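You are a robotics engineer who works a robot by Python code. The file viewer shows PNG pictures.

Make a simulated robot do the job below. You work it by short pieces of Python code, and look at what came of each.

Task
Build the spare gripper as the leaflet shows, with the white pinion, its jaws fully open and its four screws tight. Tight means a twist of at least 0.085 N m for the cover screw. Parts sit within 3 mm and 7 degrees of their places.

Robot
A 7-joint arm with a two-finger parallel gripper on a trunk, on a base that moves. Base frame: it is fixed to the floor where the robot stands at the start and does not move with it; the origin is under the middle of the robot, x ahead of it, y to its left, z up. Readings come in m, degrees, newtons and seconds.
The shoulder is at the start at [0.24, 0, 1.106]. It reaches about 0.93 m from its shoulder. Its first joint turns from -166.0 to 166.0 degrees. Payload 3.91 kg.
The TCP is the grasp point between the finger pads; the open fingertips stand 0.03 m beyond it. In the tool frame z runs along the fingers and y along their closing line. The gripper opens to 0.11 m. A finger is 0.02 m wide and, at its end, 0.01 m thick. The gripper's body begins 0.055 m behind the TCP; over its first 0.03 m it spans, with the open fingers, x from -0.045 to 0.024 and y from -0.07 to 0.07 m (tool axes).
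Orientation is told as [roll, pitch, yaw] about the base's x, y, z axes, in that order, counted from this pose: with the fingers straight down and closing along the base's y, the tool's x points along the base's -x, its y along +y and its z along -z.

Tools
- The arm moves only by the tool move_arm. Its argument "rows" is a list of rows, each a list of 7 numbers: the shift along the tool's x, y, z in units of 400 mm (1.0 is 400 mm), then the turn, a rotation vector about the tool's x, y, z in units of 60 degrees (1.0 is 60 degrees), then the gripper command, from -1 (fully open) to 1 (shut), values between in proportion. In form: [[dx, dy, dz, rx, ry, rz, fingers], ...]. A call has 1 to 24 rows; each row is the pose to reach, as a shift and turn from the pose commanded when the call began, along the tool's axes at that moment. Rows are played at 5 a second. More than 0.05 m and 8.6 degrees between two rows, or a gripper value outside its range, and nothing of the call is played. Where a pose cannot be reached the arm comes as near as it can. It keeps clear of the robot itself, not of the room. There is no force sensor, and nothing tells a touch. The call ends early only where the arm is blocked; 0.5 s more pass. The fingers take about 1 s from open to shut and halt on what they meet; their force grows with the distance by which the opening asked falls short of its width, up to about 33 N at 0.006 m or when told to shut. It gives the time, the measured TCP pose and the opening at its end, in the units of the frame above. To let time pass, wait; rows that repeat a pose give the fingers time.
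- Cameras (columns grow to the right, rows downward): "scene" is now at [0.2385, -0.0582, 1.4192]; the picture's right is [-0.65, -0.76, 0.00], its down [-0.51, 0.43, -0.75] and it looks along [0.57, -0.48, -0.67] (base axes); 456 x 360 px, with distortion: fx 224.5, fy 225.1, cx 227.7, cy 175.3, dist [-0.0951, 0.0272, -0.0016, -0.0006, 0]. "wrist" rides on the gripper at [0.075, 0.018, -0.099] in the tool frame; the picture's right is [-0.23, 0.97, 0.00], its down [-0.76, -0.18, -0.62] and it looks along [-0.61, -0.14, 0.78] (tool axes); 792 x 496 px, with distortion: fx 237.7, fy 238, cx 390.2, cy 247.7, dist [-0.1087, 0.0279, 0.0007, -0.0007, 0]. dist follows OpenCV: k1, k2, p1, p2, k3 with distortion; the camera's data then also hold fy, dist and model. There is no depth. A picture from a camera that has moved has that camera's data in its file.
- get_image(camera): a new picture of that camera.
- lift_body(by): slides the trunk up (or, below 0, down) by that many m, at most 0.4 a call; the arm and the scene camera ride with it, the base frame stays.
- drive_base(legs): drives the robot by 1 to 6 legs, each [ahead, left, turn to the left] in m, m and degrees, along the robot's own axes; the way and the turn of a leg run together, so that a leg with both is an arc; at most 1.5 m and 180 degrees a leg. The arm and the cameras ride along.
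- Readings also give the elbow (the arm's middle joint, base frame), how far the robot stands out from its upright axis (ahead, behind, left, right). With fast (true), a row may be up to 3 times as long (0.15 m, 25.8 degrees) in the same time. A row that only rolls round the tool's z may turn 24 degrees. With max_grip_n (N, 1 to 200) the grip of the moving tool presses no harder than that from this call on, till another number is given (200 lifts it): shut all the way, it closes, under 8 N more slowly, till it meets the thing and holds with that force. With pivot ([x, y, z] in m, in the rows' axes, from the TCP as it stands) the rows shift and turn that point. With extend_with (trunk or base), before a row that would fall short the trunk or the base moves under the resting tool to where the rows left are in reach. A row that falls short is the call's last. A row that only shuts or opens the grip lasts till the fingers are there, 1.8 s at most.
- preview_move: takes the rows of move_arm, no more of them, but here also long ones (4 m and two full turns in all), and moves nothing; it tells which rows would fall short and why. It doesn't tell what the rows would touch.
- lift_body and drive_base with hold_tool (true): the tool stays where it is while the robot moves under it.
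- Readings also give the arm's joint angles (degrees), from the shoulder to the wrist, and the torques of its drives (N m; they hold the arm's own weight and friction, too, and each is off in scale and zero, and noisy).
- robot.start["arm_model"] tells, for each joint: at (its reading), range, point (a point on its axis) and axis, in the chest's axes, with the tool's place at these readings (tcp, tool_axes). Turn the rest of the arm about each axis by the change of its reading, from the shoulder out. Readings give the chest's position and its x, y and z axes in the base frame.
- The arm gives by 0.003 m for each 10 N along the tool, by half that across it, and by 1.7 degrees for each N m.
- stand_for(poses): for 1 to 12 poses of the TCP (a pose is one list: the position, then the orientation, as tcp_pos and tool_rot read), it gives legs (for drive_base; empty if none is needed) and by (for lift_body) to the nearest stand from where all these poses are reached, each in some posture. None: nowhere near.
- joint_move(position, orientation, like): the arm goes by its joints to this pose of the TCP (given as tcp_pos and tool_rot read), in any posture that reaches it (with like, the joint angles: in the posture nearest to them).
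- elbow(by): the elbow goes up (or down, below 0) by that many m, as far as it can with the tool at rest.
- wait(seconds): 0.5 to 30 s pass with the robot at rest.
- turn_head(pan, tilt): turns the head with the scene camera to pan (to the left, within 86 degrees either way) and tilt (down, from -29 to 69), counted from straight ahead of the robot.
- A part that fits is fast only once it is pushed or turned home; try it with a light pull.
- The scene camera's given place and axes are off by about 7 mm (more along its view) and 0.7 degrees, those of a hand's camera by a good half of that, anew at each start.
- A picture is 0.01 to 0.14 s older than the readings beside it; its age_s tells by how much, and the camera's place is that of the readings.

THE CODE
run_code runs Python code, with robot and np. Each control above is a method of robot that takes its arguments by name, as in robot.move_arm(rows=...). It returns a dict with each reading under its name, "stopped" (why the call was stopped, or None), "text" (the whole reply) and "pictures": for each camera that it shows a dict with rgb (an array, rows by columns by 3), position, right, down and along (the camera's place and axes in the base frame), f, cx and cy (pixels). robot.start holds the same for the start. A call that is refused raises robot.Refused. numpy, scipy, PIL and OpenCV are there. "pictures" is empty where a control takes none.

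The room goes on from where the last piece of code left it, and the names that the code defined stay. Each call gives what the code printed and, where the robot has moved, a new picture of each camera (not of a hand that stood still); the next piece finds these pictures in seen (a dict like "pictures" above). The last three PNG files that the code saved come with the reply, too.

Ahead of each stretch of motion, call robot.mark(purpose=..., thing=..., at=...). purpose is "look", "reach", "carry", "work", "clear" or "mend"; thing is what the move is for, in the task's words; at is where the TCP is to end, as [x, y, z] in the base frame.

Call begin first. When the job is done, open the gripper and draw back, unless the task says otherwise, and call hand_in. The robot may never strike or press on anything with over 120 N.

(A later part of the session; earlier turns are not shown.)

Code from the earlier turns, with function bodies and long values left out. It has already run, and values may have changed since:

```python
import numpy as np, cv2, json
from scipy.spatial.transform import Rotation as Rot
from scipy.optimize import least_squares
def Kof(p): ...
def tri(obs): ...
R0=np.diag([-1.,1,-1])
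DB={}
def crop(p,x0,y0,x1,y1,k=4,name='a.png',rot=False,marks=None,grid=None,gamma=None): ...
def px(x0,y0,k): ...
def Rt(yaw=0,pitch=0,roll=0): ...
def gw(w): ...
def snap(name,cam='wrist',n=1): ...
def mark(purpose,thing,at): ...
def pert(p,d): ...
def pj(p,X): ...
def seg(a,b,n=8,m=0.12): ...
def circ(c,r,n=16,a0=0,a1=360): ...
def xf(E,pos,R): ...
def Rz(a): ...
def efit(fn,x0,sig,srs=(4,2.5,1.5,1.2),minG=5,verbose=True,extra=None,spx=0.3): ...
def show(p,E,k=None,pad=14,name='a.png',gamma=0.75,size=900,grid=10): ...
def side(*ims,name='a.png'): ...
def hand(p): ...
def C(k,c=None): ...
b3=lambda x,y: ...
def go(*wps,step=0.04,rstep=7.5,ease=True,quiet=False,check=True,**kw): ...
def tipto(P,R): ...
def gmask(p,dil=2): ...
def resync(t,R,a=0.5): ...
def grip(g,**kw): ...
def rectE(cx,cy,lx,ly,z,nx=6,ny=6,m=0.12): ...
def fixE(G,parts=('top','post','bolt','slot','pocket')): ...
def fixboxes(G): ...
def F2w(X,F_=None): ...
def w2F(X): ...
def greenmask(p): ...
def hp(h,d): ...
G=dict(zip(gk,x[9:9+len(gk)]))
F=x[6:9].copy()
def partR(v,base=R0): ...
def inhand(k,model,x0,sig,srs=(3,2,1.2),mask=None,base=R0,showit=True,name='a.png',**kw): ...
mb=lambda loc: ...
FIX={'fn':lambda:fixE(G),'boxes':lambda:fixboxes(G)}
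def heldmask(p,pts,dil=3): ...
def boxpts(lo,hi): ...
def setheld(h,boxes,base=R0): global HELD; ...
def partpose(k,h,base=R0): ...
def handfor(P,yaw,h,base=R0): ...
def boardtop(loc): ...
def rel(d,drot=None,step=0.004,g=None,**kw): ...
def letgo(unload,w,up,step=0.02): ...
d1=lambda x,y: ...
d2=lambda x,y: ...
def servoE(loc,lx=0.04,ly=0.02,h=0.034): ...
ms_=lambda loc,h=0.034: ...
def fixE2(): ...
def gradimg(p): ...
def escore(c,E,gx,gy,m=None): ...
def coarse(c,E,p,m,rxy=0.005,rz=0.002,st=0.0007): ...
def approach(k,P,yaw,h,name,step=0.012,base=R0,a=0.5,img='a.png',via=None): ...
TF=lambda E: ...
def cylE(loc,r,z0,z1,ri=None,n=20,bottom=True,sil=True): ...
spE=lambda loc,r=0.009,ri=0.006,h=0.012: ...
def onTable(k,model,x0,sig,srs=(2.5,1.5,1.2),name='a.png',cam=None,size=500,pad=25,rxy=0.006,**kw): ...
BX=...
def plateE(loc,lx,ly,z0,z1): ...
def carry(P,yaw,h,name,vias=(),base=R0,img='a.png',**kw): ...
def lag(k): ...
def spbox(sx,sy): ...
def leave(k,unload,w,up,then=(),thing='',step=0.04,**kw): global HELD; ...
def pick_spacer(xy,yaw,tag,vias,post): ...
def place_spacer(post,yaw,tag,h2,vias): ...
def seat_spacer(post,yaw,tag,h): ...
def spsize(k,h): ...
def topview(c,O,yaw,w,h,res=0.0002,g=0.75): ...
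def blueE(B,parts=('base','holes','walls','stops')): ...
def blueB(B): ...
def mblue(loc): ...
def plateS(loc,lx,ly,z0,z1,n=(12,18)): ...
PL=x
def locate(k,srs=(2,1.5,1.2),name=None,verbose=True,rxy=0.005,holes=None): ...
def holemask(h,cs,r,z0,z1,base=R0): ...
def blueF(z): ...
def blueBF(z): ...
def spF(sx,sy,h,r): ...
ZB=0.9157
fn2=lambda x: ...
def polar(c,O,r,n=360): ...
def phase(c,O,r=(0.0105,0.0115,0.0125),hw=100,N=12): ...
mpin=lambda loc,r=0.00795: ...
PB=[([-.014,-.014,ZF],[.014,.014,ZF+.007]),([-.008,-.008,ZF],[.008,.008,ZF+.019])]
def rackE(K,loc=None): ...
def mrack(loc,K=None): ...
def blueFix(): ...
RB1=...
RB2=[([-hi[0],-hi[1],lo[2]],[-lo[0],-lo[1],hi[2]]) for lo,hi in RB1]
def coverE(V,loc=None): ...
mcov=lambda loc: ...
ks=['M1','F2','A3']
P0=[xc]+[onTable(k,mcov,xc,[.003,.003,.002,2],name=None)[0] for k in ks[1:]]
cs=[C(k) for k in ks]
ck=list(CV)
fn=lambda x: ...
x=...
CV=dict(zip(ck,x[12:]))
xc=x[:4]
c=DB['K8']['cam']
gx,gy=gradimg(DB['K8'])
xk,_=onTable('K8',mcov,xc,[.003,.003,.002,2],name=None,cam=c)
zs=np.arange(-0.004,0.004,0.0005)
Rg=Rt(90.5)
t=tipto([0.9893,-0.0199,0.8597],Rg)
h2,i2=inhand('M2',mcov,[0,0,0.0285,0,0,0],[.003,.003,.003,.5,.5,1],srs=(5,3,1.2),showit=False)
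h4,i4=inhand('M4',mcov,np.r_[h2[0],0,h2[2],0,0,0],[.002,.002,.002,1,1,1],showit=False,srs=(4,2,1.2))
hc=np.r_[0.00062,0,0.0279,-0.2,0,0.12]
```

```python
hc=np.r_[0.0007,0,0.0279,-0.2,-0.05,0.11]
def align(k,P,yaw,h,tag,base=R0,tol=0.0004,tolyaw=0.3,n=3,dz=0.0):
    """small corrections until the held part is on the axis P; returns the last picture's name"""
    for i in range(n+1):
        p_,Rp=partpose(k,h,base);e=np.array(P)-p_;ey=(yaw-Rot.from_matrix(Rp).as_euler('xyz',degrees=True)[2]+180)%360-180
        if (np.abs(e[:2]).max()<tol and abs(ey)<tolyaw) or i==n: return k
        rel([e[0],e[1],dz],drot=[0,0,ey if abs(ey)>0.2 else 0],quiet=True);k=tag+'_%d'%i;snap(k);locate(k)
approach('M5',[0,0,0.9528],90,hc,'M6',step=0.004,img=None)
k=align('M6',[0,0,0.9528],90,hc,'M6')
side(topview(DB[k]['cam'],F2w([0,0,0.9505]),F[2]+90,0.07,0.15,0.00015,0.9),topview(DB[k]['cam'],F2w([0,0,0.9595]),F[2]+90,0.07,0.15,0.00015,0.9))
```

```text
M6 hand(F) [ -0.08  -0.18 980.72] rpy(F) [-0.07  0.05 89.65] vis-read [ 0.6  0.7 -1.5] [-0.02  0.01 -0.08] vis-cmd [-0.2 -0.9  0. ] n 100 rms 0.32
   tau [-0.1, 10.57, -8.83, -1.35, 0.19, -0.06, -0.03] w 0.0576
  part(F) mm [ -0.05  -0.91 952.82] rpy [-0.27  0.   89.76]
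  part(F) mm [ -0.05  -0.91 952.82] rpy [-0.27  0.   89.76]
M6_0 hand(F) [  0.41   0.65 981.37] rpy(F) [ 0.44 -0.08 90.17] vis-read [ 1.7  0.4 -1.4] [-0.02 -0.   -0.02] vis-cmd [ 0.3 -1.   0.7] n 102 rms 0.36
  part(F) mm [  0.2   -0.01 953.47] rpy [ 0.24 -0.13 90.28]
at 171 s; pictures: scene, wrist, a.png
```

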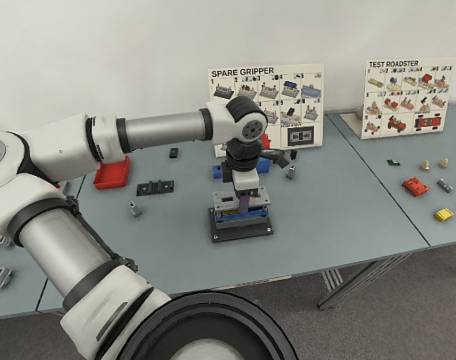

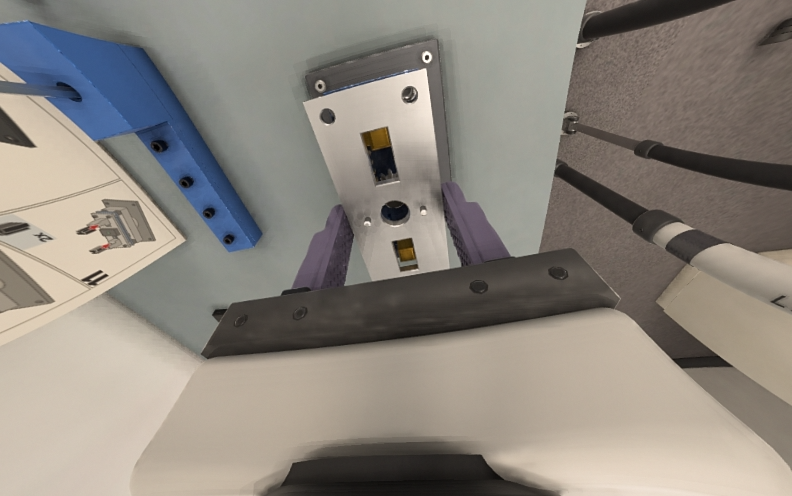

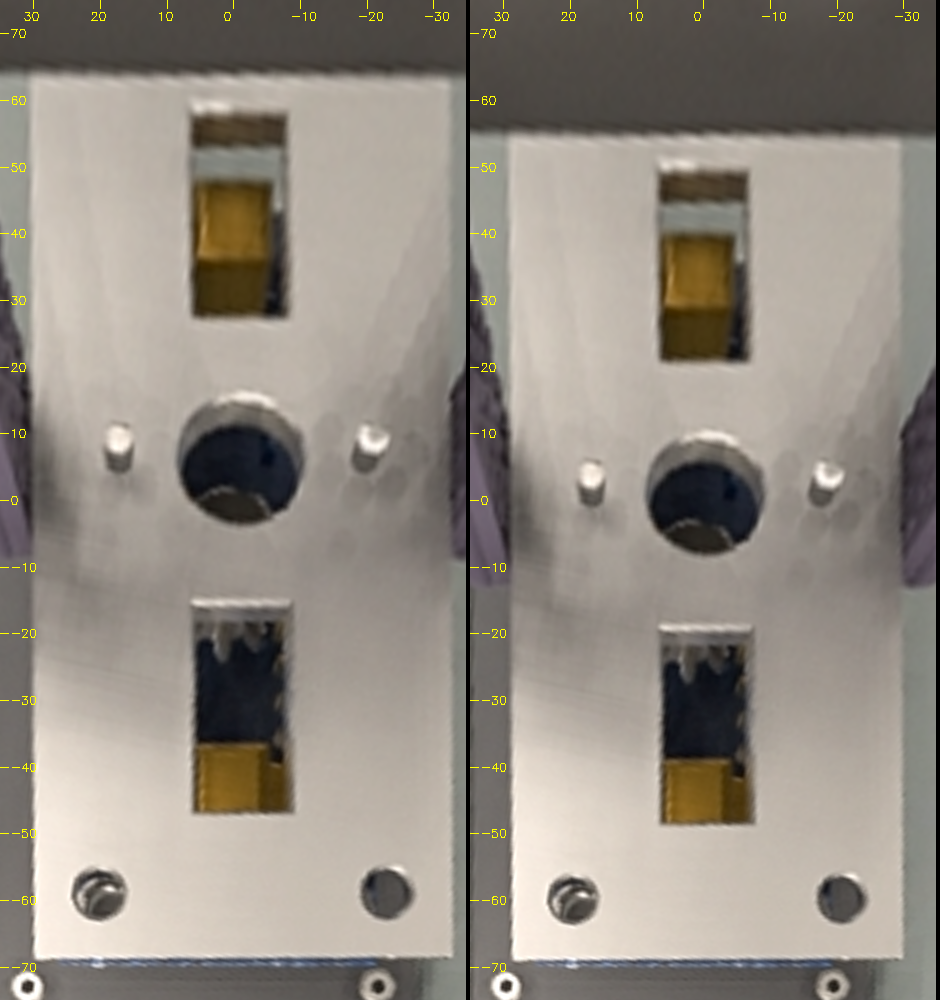

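```python
rel([0,0,-0.007],step=0.002);snap('M7');locate('M7');P,_=partpose('M7',hc);h7,i7=inhand('M7',mcov,hc,[.001,.001,.001,.5,2,.5],showit=False,srs=(2,1.2))
assert P[2]<0.9478 and abs(h7[4])<0.6
rel([-P[0]*0.7,-P[1]*0.7,-(P[2]-0.9345)],step=0.003);snap('M8');locate('M8');P,_=partpose('M8',hc);h8,i8=inhand('M8',mcov,hc,[.001,.001,.001,.5,2,.5],showit=False,srs=(2,1.2))
c=DB['M8']['cam']
side(*[show(c,TF(np.vstack([circ([sx*0.02,-0.06,G['zp']],G['rh'],12)])),name=None,size=500,pad=8,gamma=1) for sx in(1,-1)],topview(c,F2w([0,0,P[2]+0.007]),F[2]+90,0.07,0.15,0.0002,0.9))
```

```text
t 172.9 tcp [ 0.8277 -0.2702  0.974 ] rpy [ 0.4  -0.1  90.75] w 0.0576 err_mm [-1.1 -0.3  0.3] rot [0.15 0.2  0.05] stop None
   q [-52.0, 104.6, 85.1, 130.4, 75.3, 84.4, 11.0] tau [0.18, 10.55, -8.7, -1.17, 0.23, -0.02, 0.0] elbow [0.723 0.076 1.208]
M7 hand(F) [  0.02   2.35 972.89] rpy(F) [ 0.46  0.3  90.12] vis-read [ 1.7  0.2 -0.7] [-0.37  0.01 -0.1 ] vis-cmd [-0.1  0.7 -0.8] n 109 rms 0.4
  part(F) mm [ -0.2    1.51 944.99] rpy [ 0.26  0.25 90.23]
n 122 / 172 med|r| 0.23 rms 0.5
M7 pos [ 0.7325 -0.0443 27.9879] rot [-0.37 -0.06  0.08] [] sd [0.05 0.04 0.11] [0.34 0.13 0.04]
t 174.2 tcp [ 0.8284 -0.2702  0.9648] rpy [ 0.4  -0.1  90.65] w 0.0576 err_mm [-0.6  0.8  1.6] rot [ 0.15  0.2  -0.05] stop None
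   q [-51.7, 104.1, 86.5, 130.8, 76.7, 83.6, 10.5] tau [0.43, 10.74, -8.43, -1.34, 0.1, -0.01, -0.03] elbow [0.726 0.072 1.205]
M8 hand(F) [ -0.73   0.63 963.6 ] rpy(F) [ 0.4  -0.05 90.11] vis-read [ 0.8 -0.1 -0.8] [-0.02  0.01  0.01] vis-cmd [-1.   0.   0.4] n 101 rms 0.41
  part(F) mm [ -0.92  -0.05 935.7 ] rpy [ 0.2  -0.1  90.22]
n 119 / 172 med|r| 0.17 rms 0.45
M8 pos [ 0.7593 -0.0173 27.7446] rot [-0.28 -0.31  0.09] [] sd [0.05 0.04 0.11] [0.33 0.16 0.04]
at 174 s; pictures: scene, wrist, a.png
```

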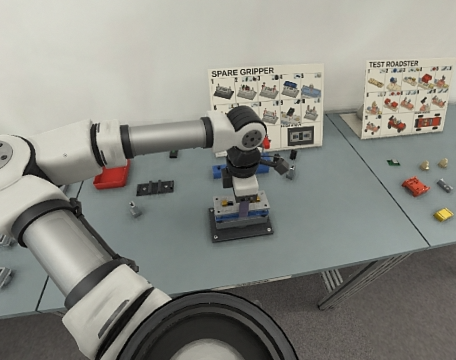

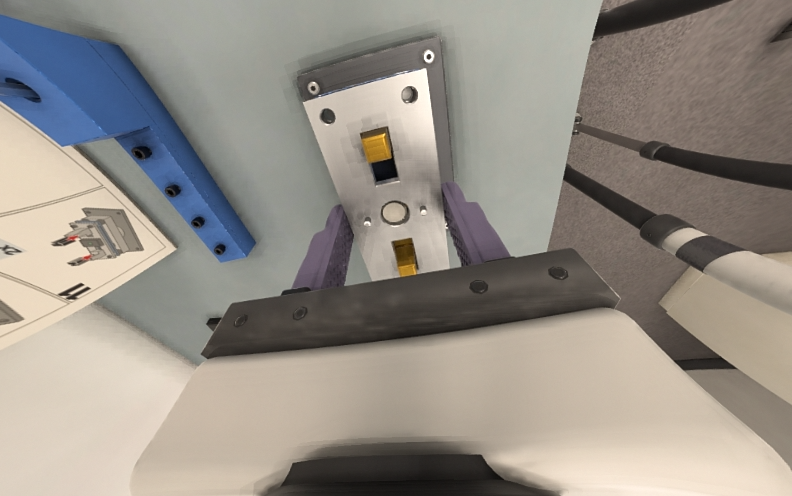

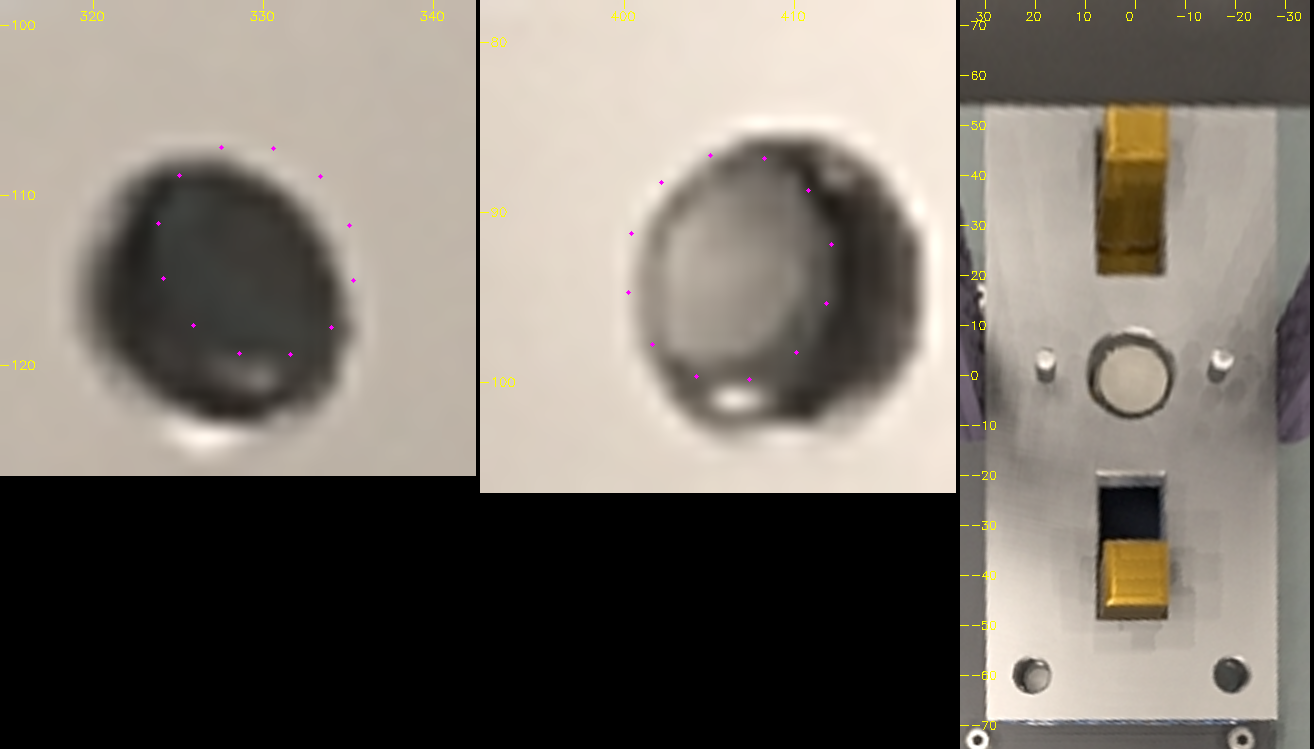

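```python
rel([0.001,0,-0.0013],drot=[0,0,-0.15]);snap('M9');locate('M9');P,Rp=partpose('M9',hc)
k=align('M9',[0,0,0],90,hc,'M9',tol=0.00035,tolyaw=0.35,n=2);P,Rp=partpose(k,hc)
rel([0,0,-(P[2]-0.933)-0.002],step=0.002);snap('M10');locate('M10');P,Rp=partpose('M10',hc)
c=DB['M10']['cam']
side(*[show(c,TF(np.vstack([circ([sx*0.02,-0.06,G['zp']],G['rh'],12)])),name=None,size=500,pad=8,gamma=1) for sx in(1,-1)],topview(c,F2w([0,0,P[2]+0.007]),F[2]+90,0.07,0.15,0.0002,0.9))
```

```text
t 174.7 tcp [ 0.8292 -0.2715  0.9638] rpy [ 0.5  -0.1  90.65] w 0.0576 err_mm [-0.8 -0.5  1.9] rot [0.15 0.3  0.1 ] stop None
   q [-51.5, 103.9, 86.8, 130.6, 76.9, 83.5, 10.6] tau [0.34, 10.69, -8.89, -1.36, 0.18, -0.04, 0.1] elbow [0.726 0.074 1.204]
M9 hand(F) [  0.39   0.3  962.12] rpy(F) [ 0.54 -0.01 90.14] vis-read [ 1.2  0.5 -1.7] [-0.03 -0.01  0.01] vis-cmd [-0.9 -0.3  0.2] n 100 rms 0.43
  part(F) mm [  0.12  -0.39 934.22] rpy [ 0.34 -0.06 90.25]
  part(F) mm [  0.12  -0.39 934.22] rpy [ 0.34 -0.06 90.25]
M9_0 hand(F) [  0.31   0.11 961.58] rpy(F) [ 0.5  -0.05 89.58] vis-read [ 0.7 -0.8 -1.4] [-0.03  0.01 -0.09] vis-cmd [-0.8 -0.9 -0.3] n 96 rms 0.44
  part(F) mm [  0.06  -0.57 933.68] rpy [ 0.3  -0.1  89.69]
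M9_1 hand(F) [  0.52   1.08 961.92] rpy(F) [ 0.54 -0.05 90.11] vis-read [ 1.2  0.3 -1.1] [-0.03  0.01 -0.07] vis-cmd [-0.6 -0.5  0. ] n 100 rms 0.45
  part(F) mm [  0.25   0.4  934.02] rpy [ 0.34 -0.1  90.22]
  part(F) mm [  0.25   0.4  934.02] rpy [ 0.34 -0.1  90.22]
t 176.7 tcp [ 0.8282 -0.2702  0.96  ] rpy [ 0.4   0.   90.75] w 0.0576 err_mm [-1.5 -0.1  1.1] rot [0.05 0.2  0.14] stop None
   q [-51.7, 103.7, 87.1, 130.7, 77.2, 83.3, 10.7] tau [-0.13, 11.35, -8.24, -0.93, 0.22, 0.16, -0.05] elbow [0.727 0.077 1.202]
M10 hand(F) [  0.27   1.07 959.32] rpy(F) [ 0.41  0.07 90.06] vis-read [ 1.3  0.2 -0.9] [-0.    0.01 -0.08] vis-cmd [-0.8 -0.5  0.4] n 101 rms 0.44
  part(F) mm [  0.07   0.33 931.42] rpy [ 0.21  0.02 90.17]
at 177 s; pictures: scene, wrist, a.png
```

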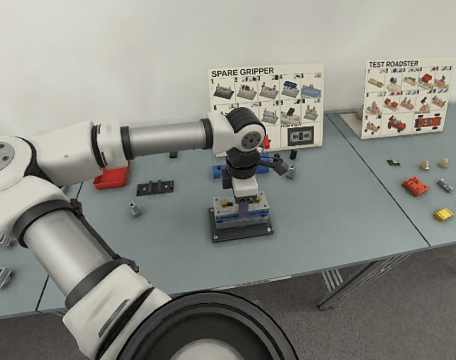

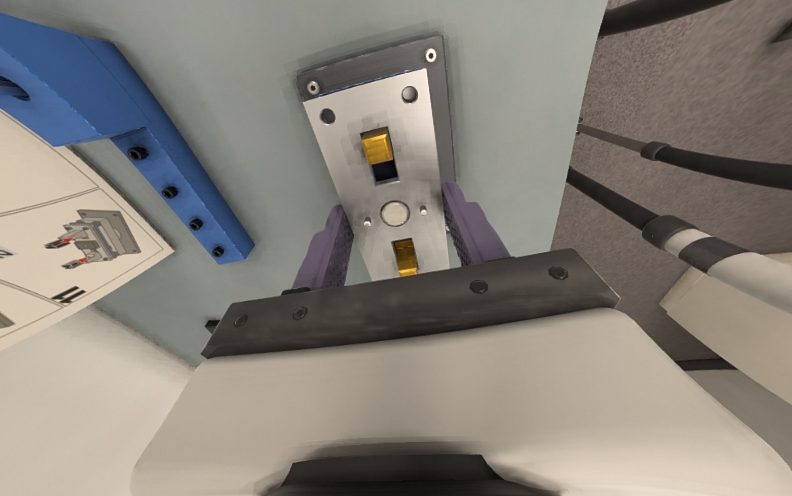

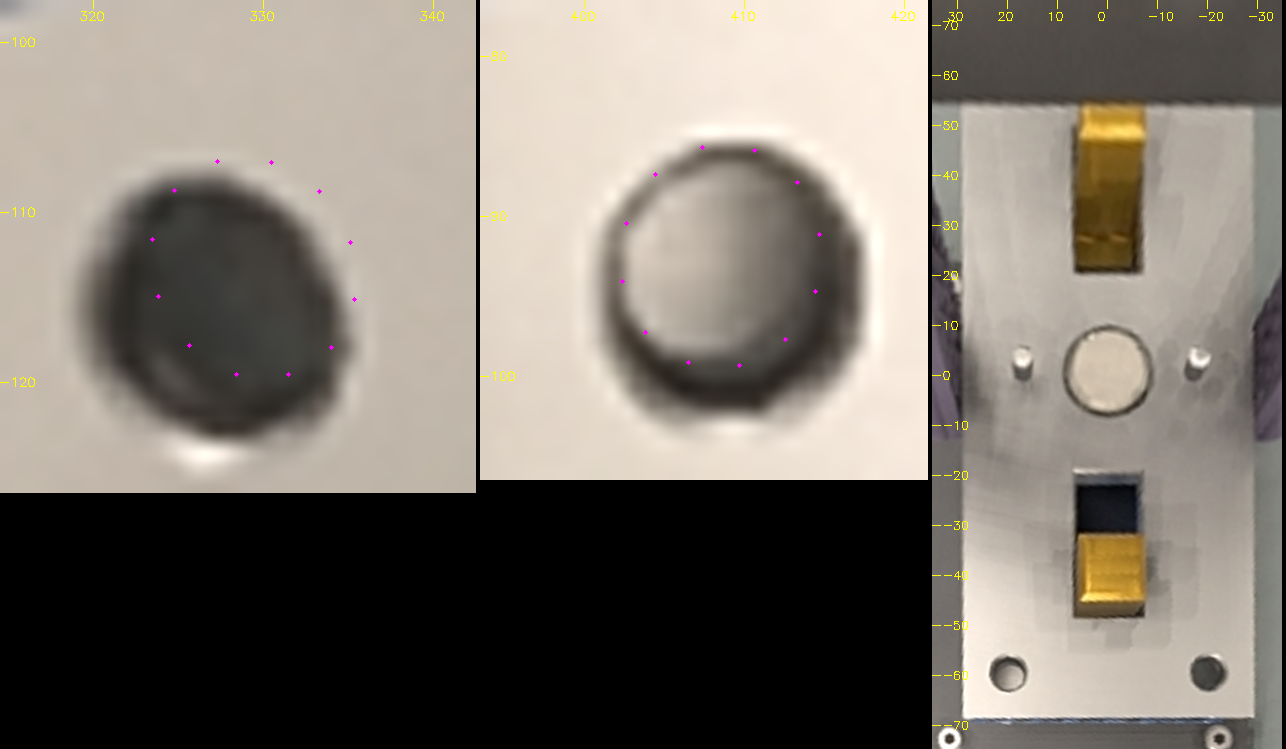

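```python
rel([0,0,-0.0042],step=0.002);snap('M11');locate('M11');P,Rp=partpose('M11',hc);h8,i8=inhand('M11',mcov,hc,[.001,.001,.001,.5,2,.5],showit=False,srs=(2,1.2))
```

```text
t 177.7 tcp [ 0.8294 -0.271   0.9595] rpy [-0.1   0.1  90.55] w 0.0576 err_mm [-0.3 -0.9  4.8] rot [-0.05 -0.3  -0.06] stop None
   q [-51.7, 103.7, 87.3, 131.1, 77.9, 82.9, 10.6] tau [-1.44, 9.5, -4.63, -0.04, -0.04, 0.5, 0.11] elbow [0.729 0.073 1.201]
M11 hand(F) [ -0.15   0.71 957.83] rpy(F) [-0.05  0.04 89.84] vis-read [ 0.9  0.2 -1.3] [-0.01  0.01 -0.13] vis-cmd [-1.2 -0.8  3.1] n 101 rms 0.44
  part(F) mm [ -0.13  -0.01 929.93] rpy [-0.25 -0.01 89.95]
n 123 / 172 med|r| 0.16 rms 0.46
M11 pos [ 0.7081 -0.0284 27.8121] rot [-0.44 -0.32  0.07] [] sd [0.05 0.04 0.1 ] [0.33 0.13 0.04]
at 178 s; pictures: scene, wrist
```

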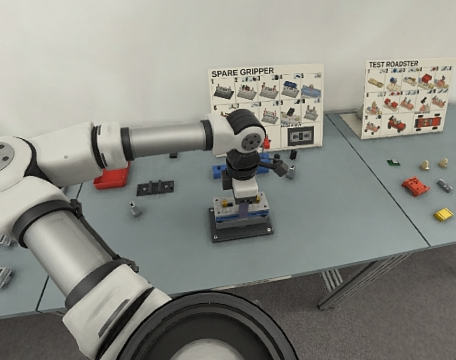

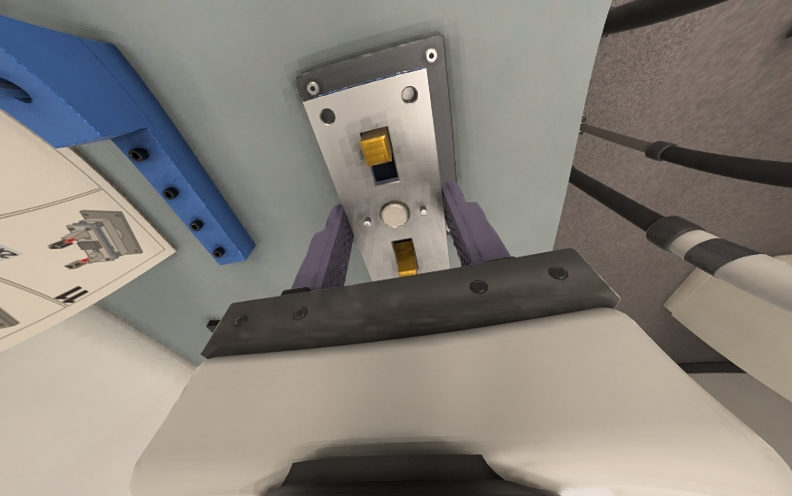

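```python
leave('M11',0.0025,0.07,0.04,thing='cover');snap('M12')
ZC=0.9369
CB=[([-.029,-.069,0.930],[.029,.069,ZC-0.0004])]
def coverFix(): return xf(coverE(CV),[0,0,ZC-0.007],Rz(90))
FIX['fn']=lambda loc:np.vstack([fixE(G,('bolt',)),fixE(G,('bolt',)),plateS(loc,*PL),coverFix()])
FIX['boxes']=lambda:fixboxes(G)[:1]+BX+blueBF(ZB)+PB+RB1+RB2+CB
locate('M12');c=DB['M12']['cam']
xc,_=onTable('M12',mcov,np.r_[F2w([0,0,ZC-0.007]),90+F[2]],[.001,.001,.001,1],cam=c,rxy=0,name=None,srs=(2,1.2));print(w2F(xc[:3])*1e3,xc[3]-F[2])
side(crop(DB['C8'],560,0,792,300,4,None,gamma=0.6,grid=20),crop(DB['M11'],0,60,260,280,3.5,None,gamma=0.6,grid=20))
side(crop(DB['C5'],560,20,750,310,4,None,gamma=0.6,grid=20),crop(DB['A1'],60,100,340,290,3.5,None,gamma=0.6,grid=20),name='b.png')
```

```text
M12 hand(F) [ -0.59   0.63 997.63] rpy(F) [ 0.57 -0.06 89.97] vis-read [ 1.8  0.2 -1.6] [ 0.14  0.14 -0.01] vis-cmd [-1.7 -0.9  0.4] n 311 rms 0.34
n 172 / 172 med|r| 0.16 rms 0.38
M12 pos [ 828.7  -271.59  929.96] yaw 90.52 dims [] sd [0.03 0.06 0.11] 0.04
[  0.0039  -0.0071 929.9589] 89.95290910636238
at 180 s; pictures: scene, wrist, a.png, b.png
```

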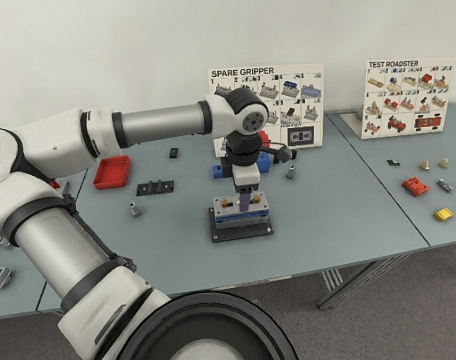

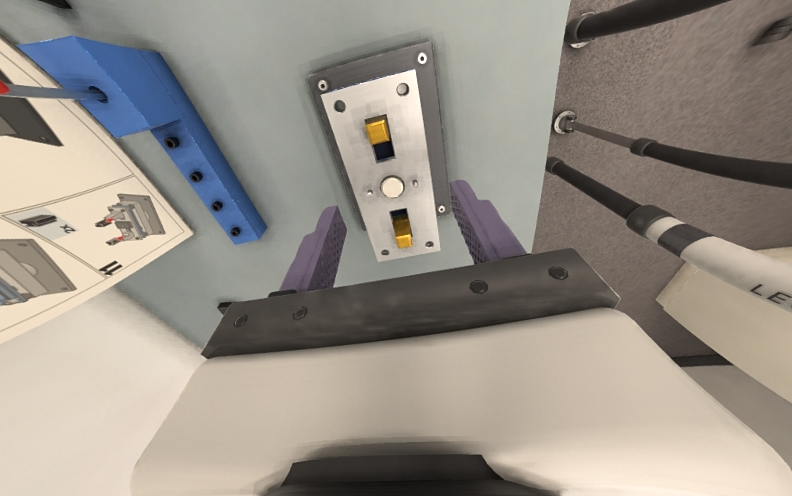

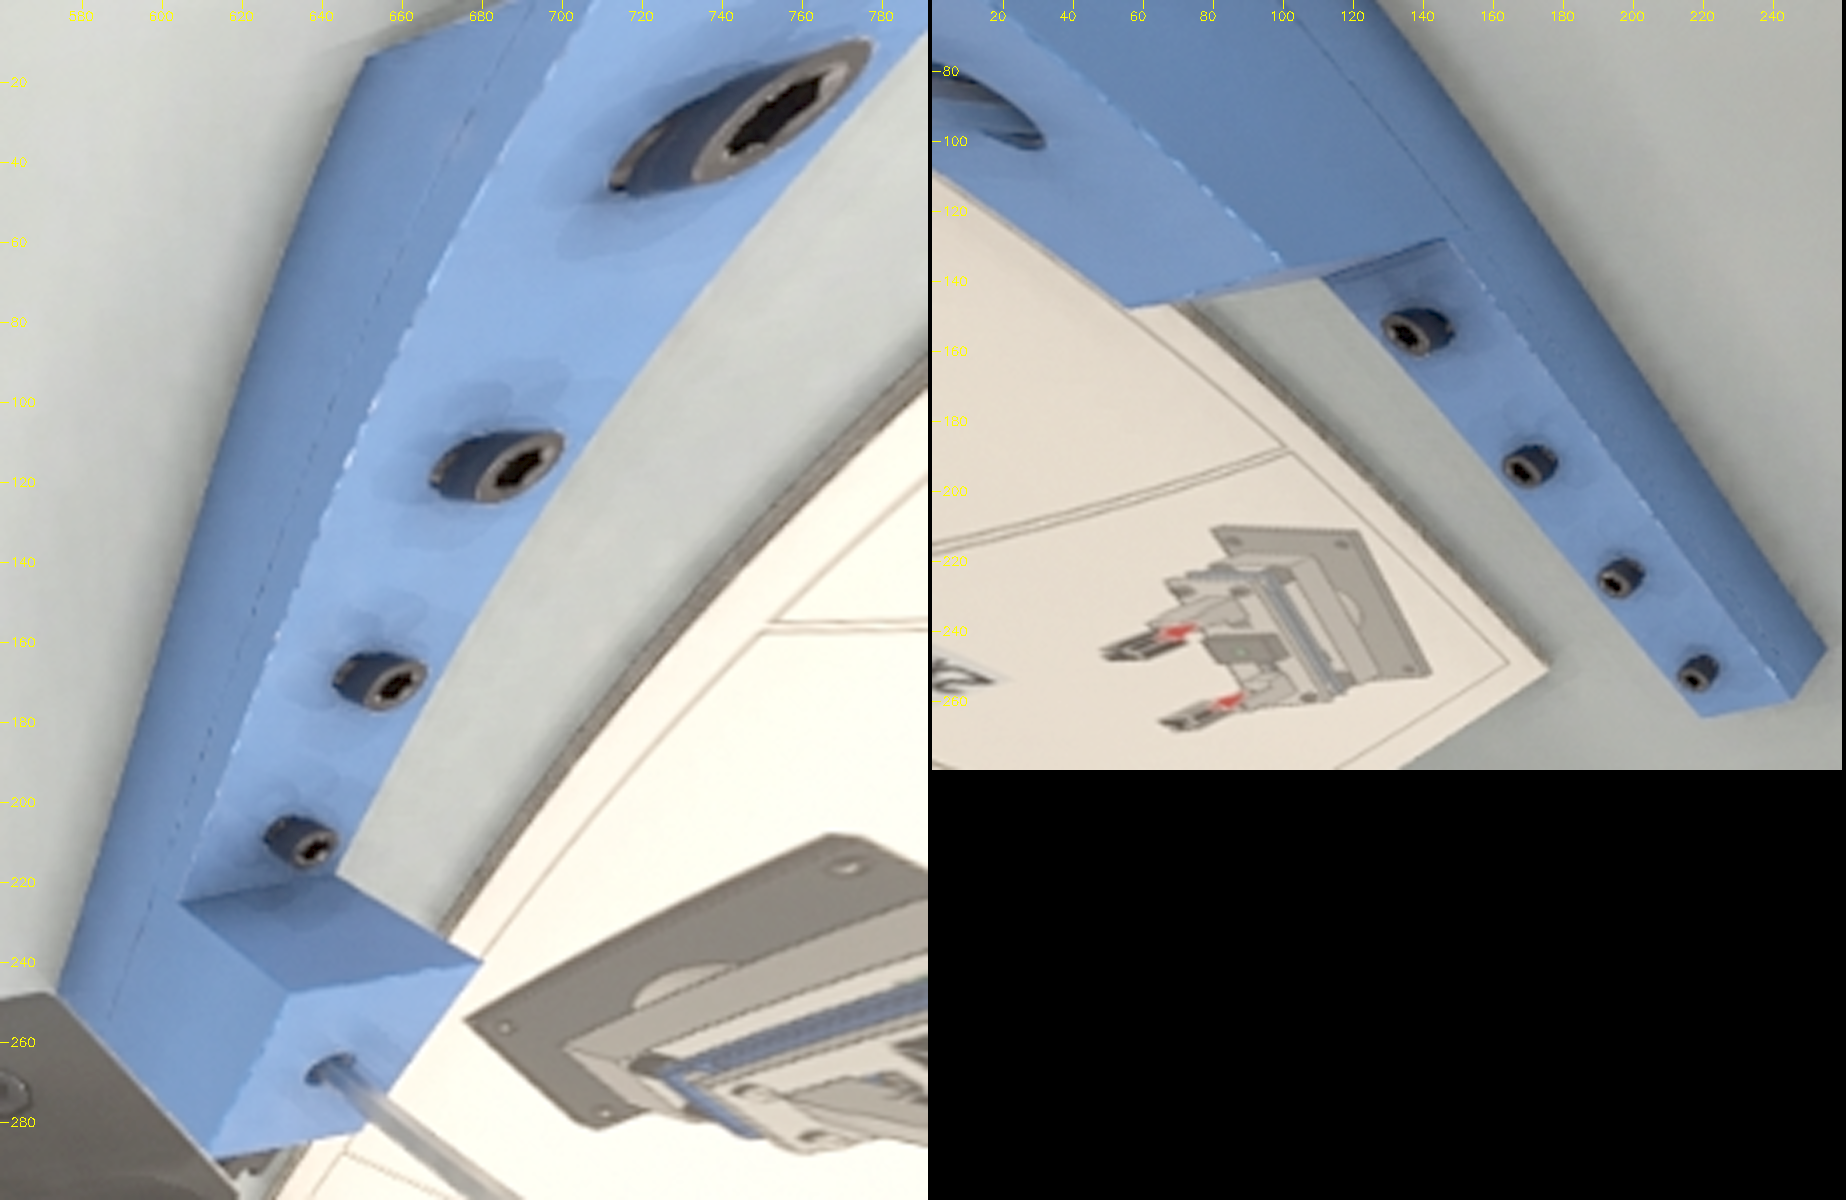

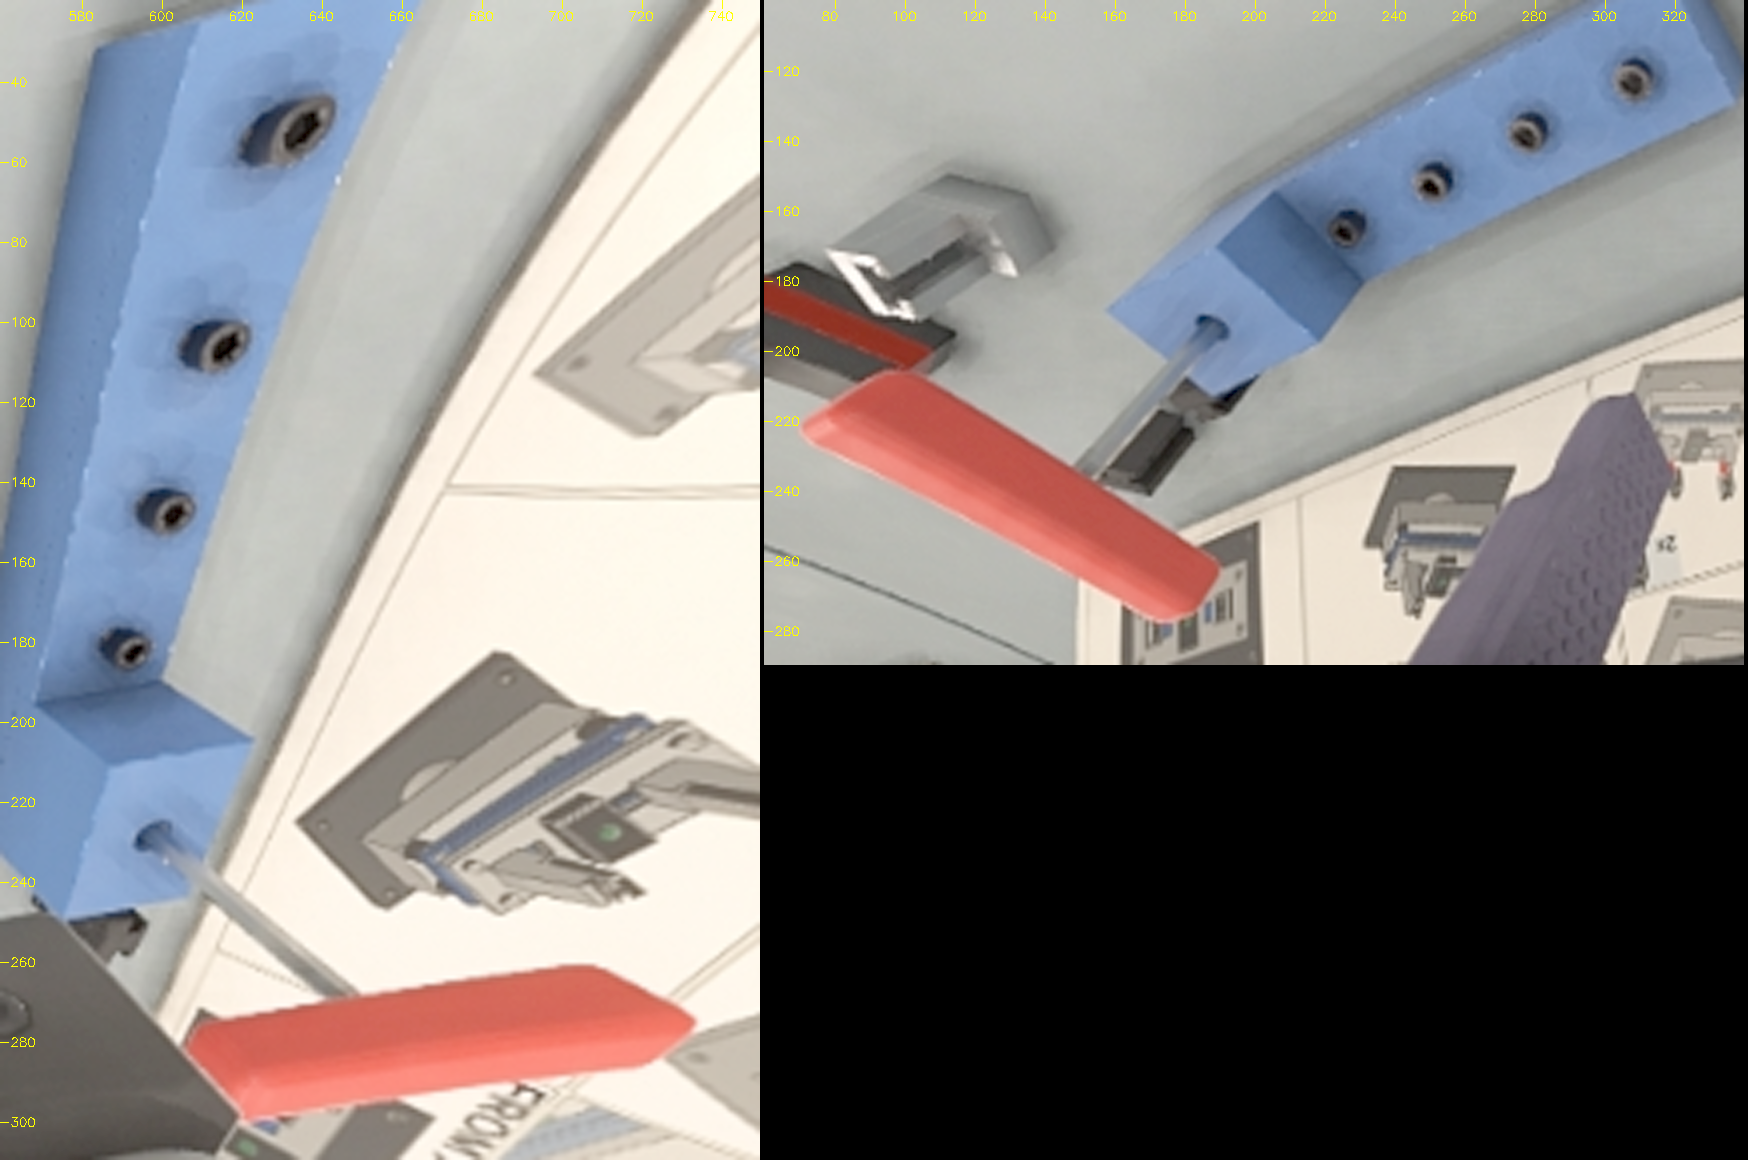

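```python
e8=px(560,0,4);e11=lambda x,y:px(0,60,3.5)(x-932,y);e5=px(560,20,4);ea=lambda x,y:px(60,100,3.5)(x-764,y)
c8,c11,c5,c12=[DB[k]['cam'] for k in('C8','M11','C5','M12')]
SC=[]
for o in ([e8(783,112),e11(1694,678),e5(303,129)],[e8(519,467),e11(1614,580),e5(223,347)],[e8(397,686),e11(1523,468),e5(171,515)],[e8(312,849),e11(1405,333),e5(130,652)]):
    X,r_=tri(list(zip([c8,c11,c5],o)));SC.append(X);print(X,r_)
print('keyhole',tri([(c8,e8(331,1071)),(c5,e5(153,837)),(c12,(98,94.5))]))
print('block top corner FL',tri([(c8,e8(288,992)),(c5,e5(107,768)),(c11,e11(1283,264))]),'BL',tri([(c8,e8(484,962)),(c5,e5(255,739)),(c11,e11(1128,308))]))
print('step',tri([(c8,e8(180,903)),(c5,e5(35,705)),(c11,e11(1446,237))]))
print('handle far end',tri([(c5,e5(696,1021)),(DB['C9']['cam'],(753,286))]))
side(crop(DB['C9'],590,215,770,320,5,None,gamma=0.8,grid=20),crop(DB['L1'],400,0,480,90,5,None,grid=20),crop(DB['C1'],570,240,770,370,3,None,grid=20))
side(crop(DB['M12'],0,50,130,130,6,None,gamma=0.8,grid=20),crop(DB['F6'],0,260,140,420,4,None,grid=20),crop(DB['S1'],185,145,225,185,12,None),name='b.png')
```

```text
[ 1.0246 -0.2346  0.881 ] [array([-3.8,  1.1]), array([-0.6,  0.4]), array([0.1, 0.1])]
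[ 1.0254 -0.2701  0.8801] [array([-2.1,  0.2]), array([-0.4,  0.4]), array([0.4, 0. ])]
[ 1.0248 -0.3051  0.881 ] [array([-1.8, -0.1]), array([-0.7,  0.5]), array([0.3, 0.1])]
[ 1.025  -0.3401  0.8812] [array([-0.5, -0.2]), array([0.2, 0.2]), array([0.4, 0.3])]
keyhole (array([ 1.024 , -0.3791,  0.9078]), [array([-0.5, -0.1]), array([-0.4, -0.1]), array([-1.2,  0.2])])
block top corner FL (array([ 1.0069, -0.3558,  0.9059]), [array([-0.1,  0.5]), array([ 0.3, -0.3]), array([ 0.5, -0.1])]) BL (array([ 1.043 , -0.3549,  0.9061]), [array([-0.6, -0.4]), array([-0.3,  0.1]), array([-1.4,  0.2])])
step (array([ 1.0067, -0.3548,  0.8742]), [array([-0.7, -0. ]), array([-0.4, -0.3]), array([-1.5,  0.2])])
handle far end (array([ 1.0367, -0.3557,  0.9994]), [array([-1.3,  0.6]), array([ 1.5, -0.6])])
at 180 s; pictures: a.png, b.png
```

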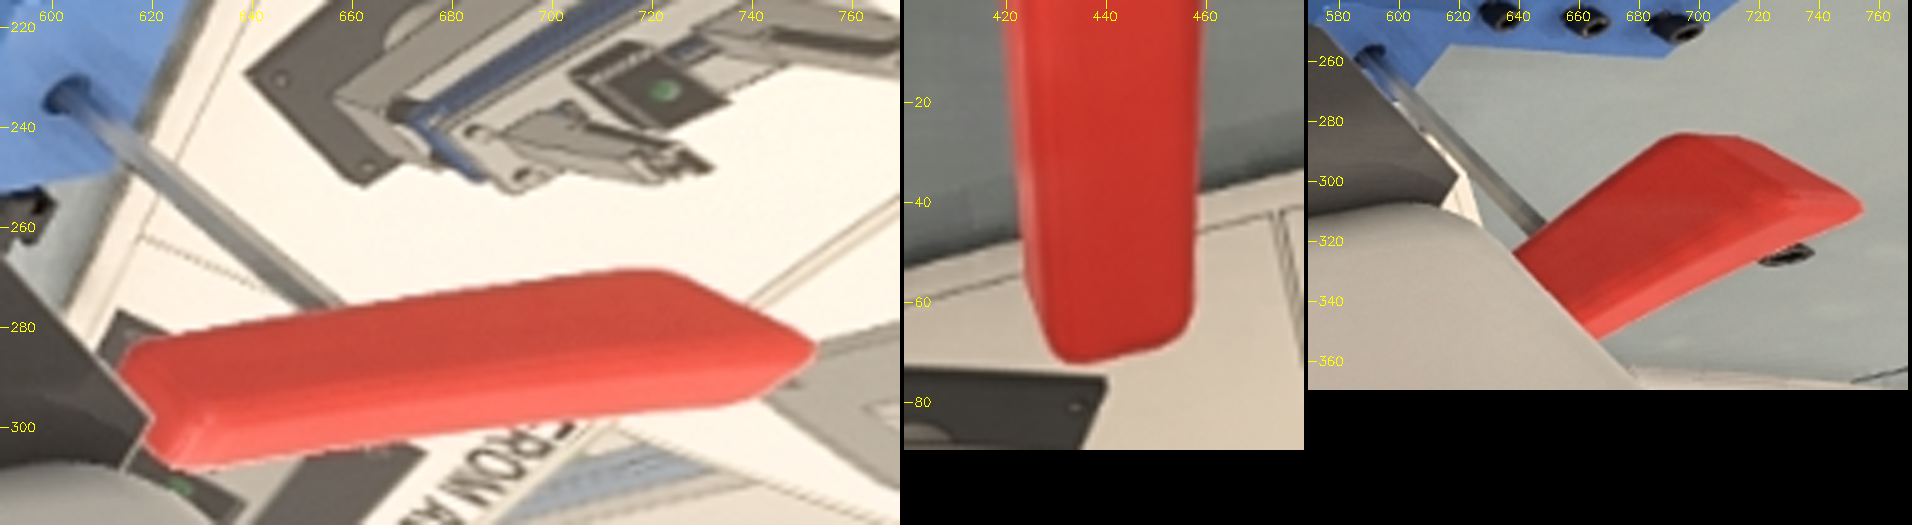

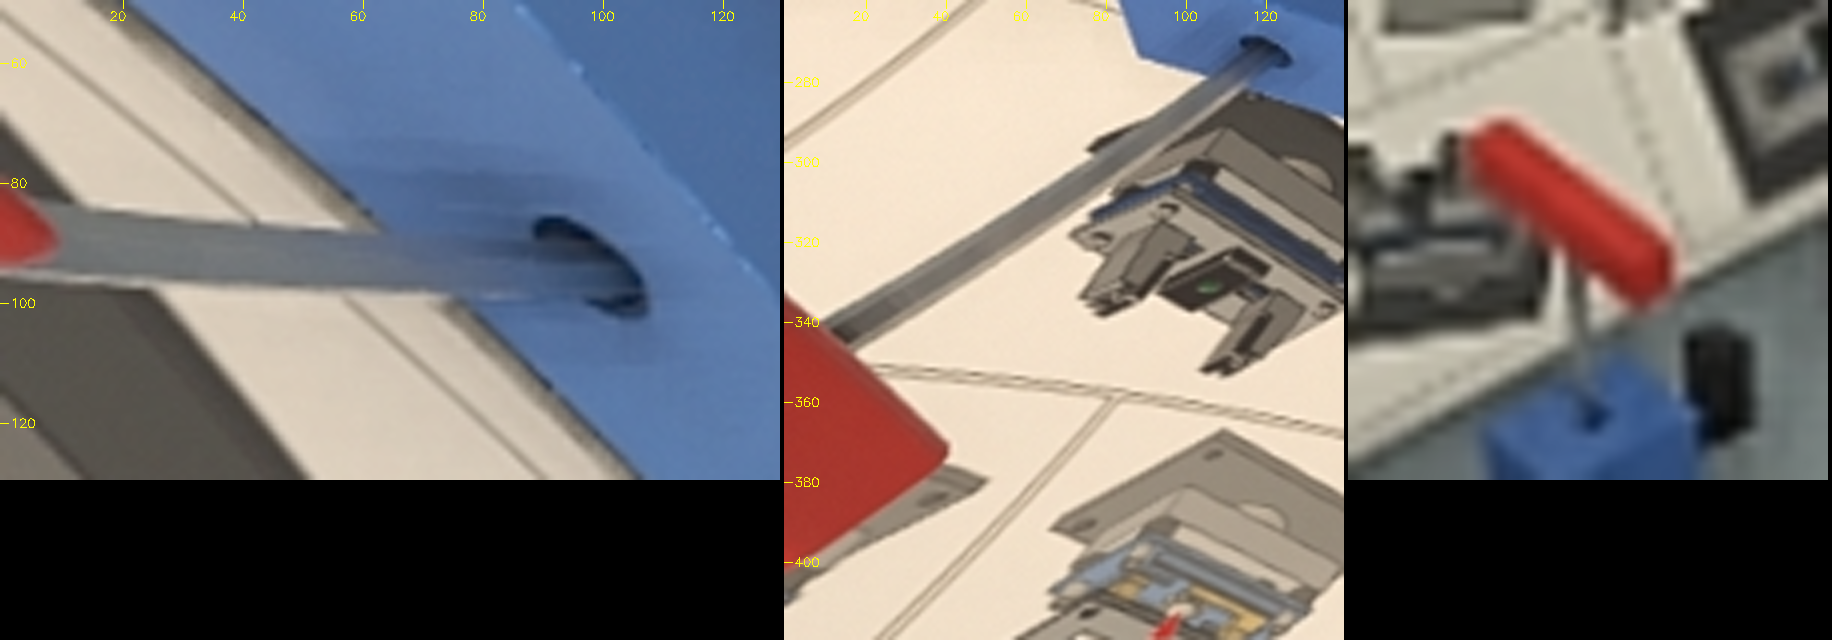

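```python
from skimage import measure
```

```text
Traceback (most recent call last):
  File "code94", line 2, in <module>
    from skimage import measure
ModuleNotFoundError: No module named 'skimage'
at 180 s; pictures: none, as the robot has not moved
```

```python
def redpts(p,seed=None,extra=None):
    im=p['rgb'].astype(np.float32);red=(im[...,0]-im[...,1])/(im[...,0]+im[...,1]+20)
    m=(red>0.27).astype(np.uint8);n,lab,st,_=cv2.connectedComponentsWithStats(m)
    uv=np.clip(seed,[0,0],[791,495]).astype(int);yy,xx=np.nonzero(m);i=np.argmin((xx-uv[0])**2+(yy-uv[1])**2);m=(lab==lab[yy[i],xx[i]]).astype(np.uint8)
    d=cv2.resize(im[...,0]-im[...,1],None,fx=4,fy=4,interpolation=cv2.INTER_CUBIC);lev=np.median((im[...,0]-im[...,1])[(m>0)&(cv2.erode(m,np.ones((7,7),np.uint8))==0)&(cv2.erode(m,np.ones((3,3),np.uint8))>0)])
    M=((d>0.5*lev+4)&(cv2.resize(cv2.dilate(m,np.ones((5,5),np.uint8)),None,fx=4,fy=4,interpolation=cv2.INTER_NEAREST)>0)).astype(np.uint8)
    c=max(cv2.findContours(M,cv2.RETR_EXTERNAL,cv2.CHAIN_APPROX_NONE)[0],key=len)[::10,0].astype(float);c=(c+.5)/4-.5
    g=gmask(p,3);ok=(c[:,0]>3)&(c[:,0]<788)&(c[:,1]>3)&(c[:,1]<492);c=c[ok];return c[g[c[:,1].astype(int),c[:,0].astype(int)]==0]
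_d=np.array([[np.cos(a)*np.cos(b),np.sin(a)*np.cos(b),np.sin(b)] for a in np.radians(np.arange(0,91,11.25)) for b in np.radians(np.arange(0,91,11.25))])
def rbox(a,b,c,r): return np.vstack([(np.array([a,b,c])-r+r*_d)*[i,j,k] for i in(1,-1) for j in(1,-1) for k in(1,-1)])
def undist(p,uv): return cv2.undistortPointsIter(np.array(uv,float)[:,None],Kof(p),np.array(p['dist'],float),None,None,(3,100,1e-10))[:,0]
from scipy.spatial import ConvexHull
def hulldist(c,X,N):
    Xc=(X-c['position'])@np.array([c['right'],c['down'],c['along']]).T;h=ConvexHull(Xc[:,:2]/Xc[:,2:]).equations
    return (N@h[:,:2].T+h[:,2]).max(1)*c['f']
ks=['C5','C6','C9','A1','L1','C1','C4','F4','I1','W1'];cs={k:DB[k].get('cam') or C(k) for k in ks}
K0=np.array([1.025,-0.379,0.985]);NP={k:undist(cs[k],redpts(DB[k],pj(cs[k],K0+[-0.02,0,0])[0])) for k in ks}
def f(x):
    X=rbox(*x[6:10])@partR(x[3:6],np.eye(3)).T+x[:3]
    return np.concatenate([hulldist(pert(cs[k],np.r_[x[10+3*i:13+3*i],0,0,0]),X,NP[k]) for i,k in enumerate(ks)]+[x[10:]/0.0007*5])
o=least_squares(f,np.r_[K0,0,0,0,0.04,0.009,0.009,0.004,np.zeros(3*len(ks))],loss='soft_l1',f_scale=0.7,x_scale=np.r_[[1e-3]*3,1,1,1,[1e-3]*(4+3*len(ks))])
print(o.x[:3]*1e3,o.x[3:6],o.x[6:10]*1e3,np.median(np.abs(o.fun)),(o.x[10:]*1e3).round(1));KH=o.x[:10].copy()
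```

```text
[1024.613  -379.0437  980.6049] [-0.4087  0.5007 -0.2294] [40.3162  7.8716  9.0627  4.8454] 0.21339686253372048 [  1.2   0.2   0.1   0.    0.    0.2   1.4   0.2   0.3  10.8  -0.1  -1.8  -0.   -0.6  -0.1  -3.7   0.   -0.4  -3.1   0.   -0.   -0.    0.    0.1  -0.1 -85.
  -0.1  -0.   -0.    0. ]
at 180 s; pictures: none, as the robot has not moved
```

```python
ks=['C5','C6','C9','L1','C1','C4','F4','W1']
def f(x):
    X=rbox(*x[6:10])@partR(x[3:6],np.eye(3)).T+x[:3]
    r=np.concatenate([hulldist(pert(cs[k],np.r_[x[10+3*i:13+3*i],0,0,0]),X,NP[k]) for i,k in enumerate(ks)])
    return np.r_[np.sign(r)*0.7*np.sqrt(np.log1p((r/0.7)**2)),x[10:]/0.0007*1.5]
o=least_squares(f,np.r_[KH,np.zeros(3*len(ks))],x_scale=np.r_[[1e-3]*3,1,1,1,[1e-3]*(4+3*len(ks))])
print(o.x[:3]*1e3,o.x[3:6],o.x[6:10]*1e3,np.median(np.abs(o.fun)),(o.x[10:]*1e3).round(1));KH=o.x[:10].copy()
# shaft silhouettes
def shaftE(cpos,P0,P1,r,n=10):
    ax=(P1-P0)/np.linalg.norm(P1-P0);s_=np.cross(ax,cpos-P0);s_/=np.linalg.norm(s_)
    return np.vstack([seg(P0+k*r*s_,P1+k*r*s_,n,0.02) for k in(1,-1)])
ks=['C5','C9','F6','F4','M12','H9','A1'];cs2={k:DB[k].get('cam') or C(k) for k in ks}
fn=lambda x:[(cs2[k],shaftE(cs2[k]['position'],np.r_[x[:2],0.910],np.r_[x[2:4],0.955],x[4+i])) for i,k in enumerate(ks)]
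x,sd=efit(fn,[1.0248,-0.3795,1.0248,-0.379]+[0.0027]*len(ks),[.002]*4+[.0005]*len(ks),srs=(3,2,1.2));print(x*1e3)
# screw heads
def screwE(loc,r=0.0052,h=0.007): return cylE(loc,r,0,h,None,n=16)
ks=['C5','C9','M11','M12','H9','F4']
def fn(x): return [(DB[k]['cam'],np.vstack([xf(screwE(DB[k]['cam']['position']-SC[i],x[3],x[4]),[x[0]+x[5]*i,x[1]+x[6]*i,x[2]],np.eye(3)) for i in range(4)]),gmask(DB[k])) for k in ks]
x,sd=efit(fn,[1.025,-0.235,0.874,0.0052,0.007,0,-0.035],[.002,.002,.002,.001,.002,.0005,.0005],srs=(3,2,1.2));print(x*1e3,sd*1e3);SCF=x
it=fn(x);side(show(*it[1][:2],name=None,size=900),show(*it[2][:2],name=None,size=800))
```

```text
[1025.3578 -379.4705  980.5623] [ 0.2844 -0.0035  0.5687] [37.8192  7.816   8.817   4.0801] 0.11536709413996872 [ 0.2  0.2  0.3  0.1 -0.1  0.4  0.3  0.2  0.5 -0.9 -0.5 -0.7 -0.5 -0.  -0.9 -0.  -0.2 -0.5  0.5  0.4  0.7  0.4  0.1  0.2]
n 124 / 140 med|r| 0.15 rms 0.33
[1024.667  -379.4626 1025.6193 -380.1834    2.7389    2.7391    2.7981    2.7911    2.4991    2.4973    2.6097]
n 802 / 816 med|r| 0.26 rms 0.38
[1023.826  -234.6701  875.1476    4.7077    6.6347    0.2266  -35.0033] [0.065  0.0287 0.078  0.0166 0.0587 0.0216 0.0172]
at 180 s; pictures: a.png
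```

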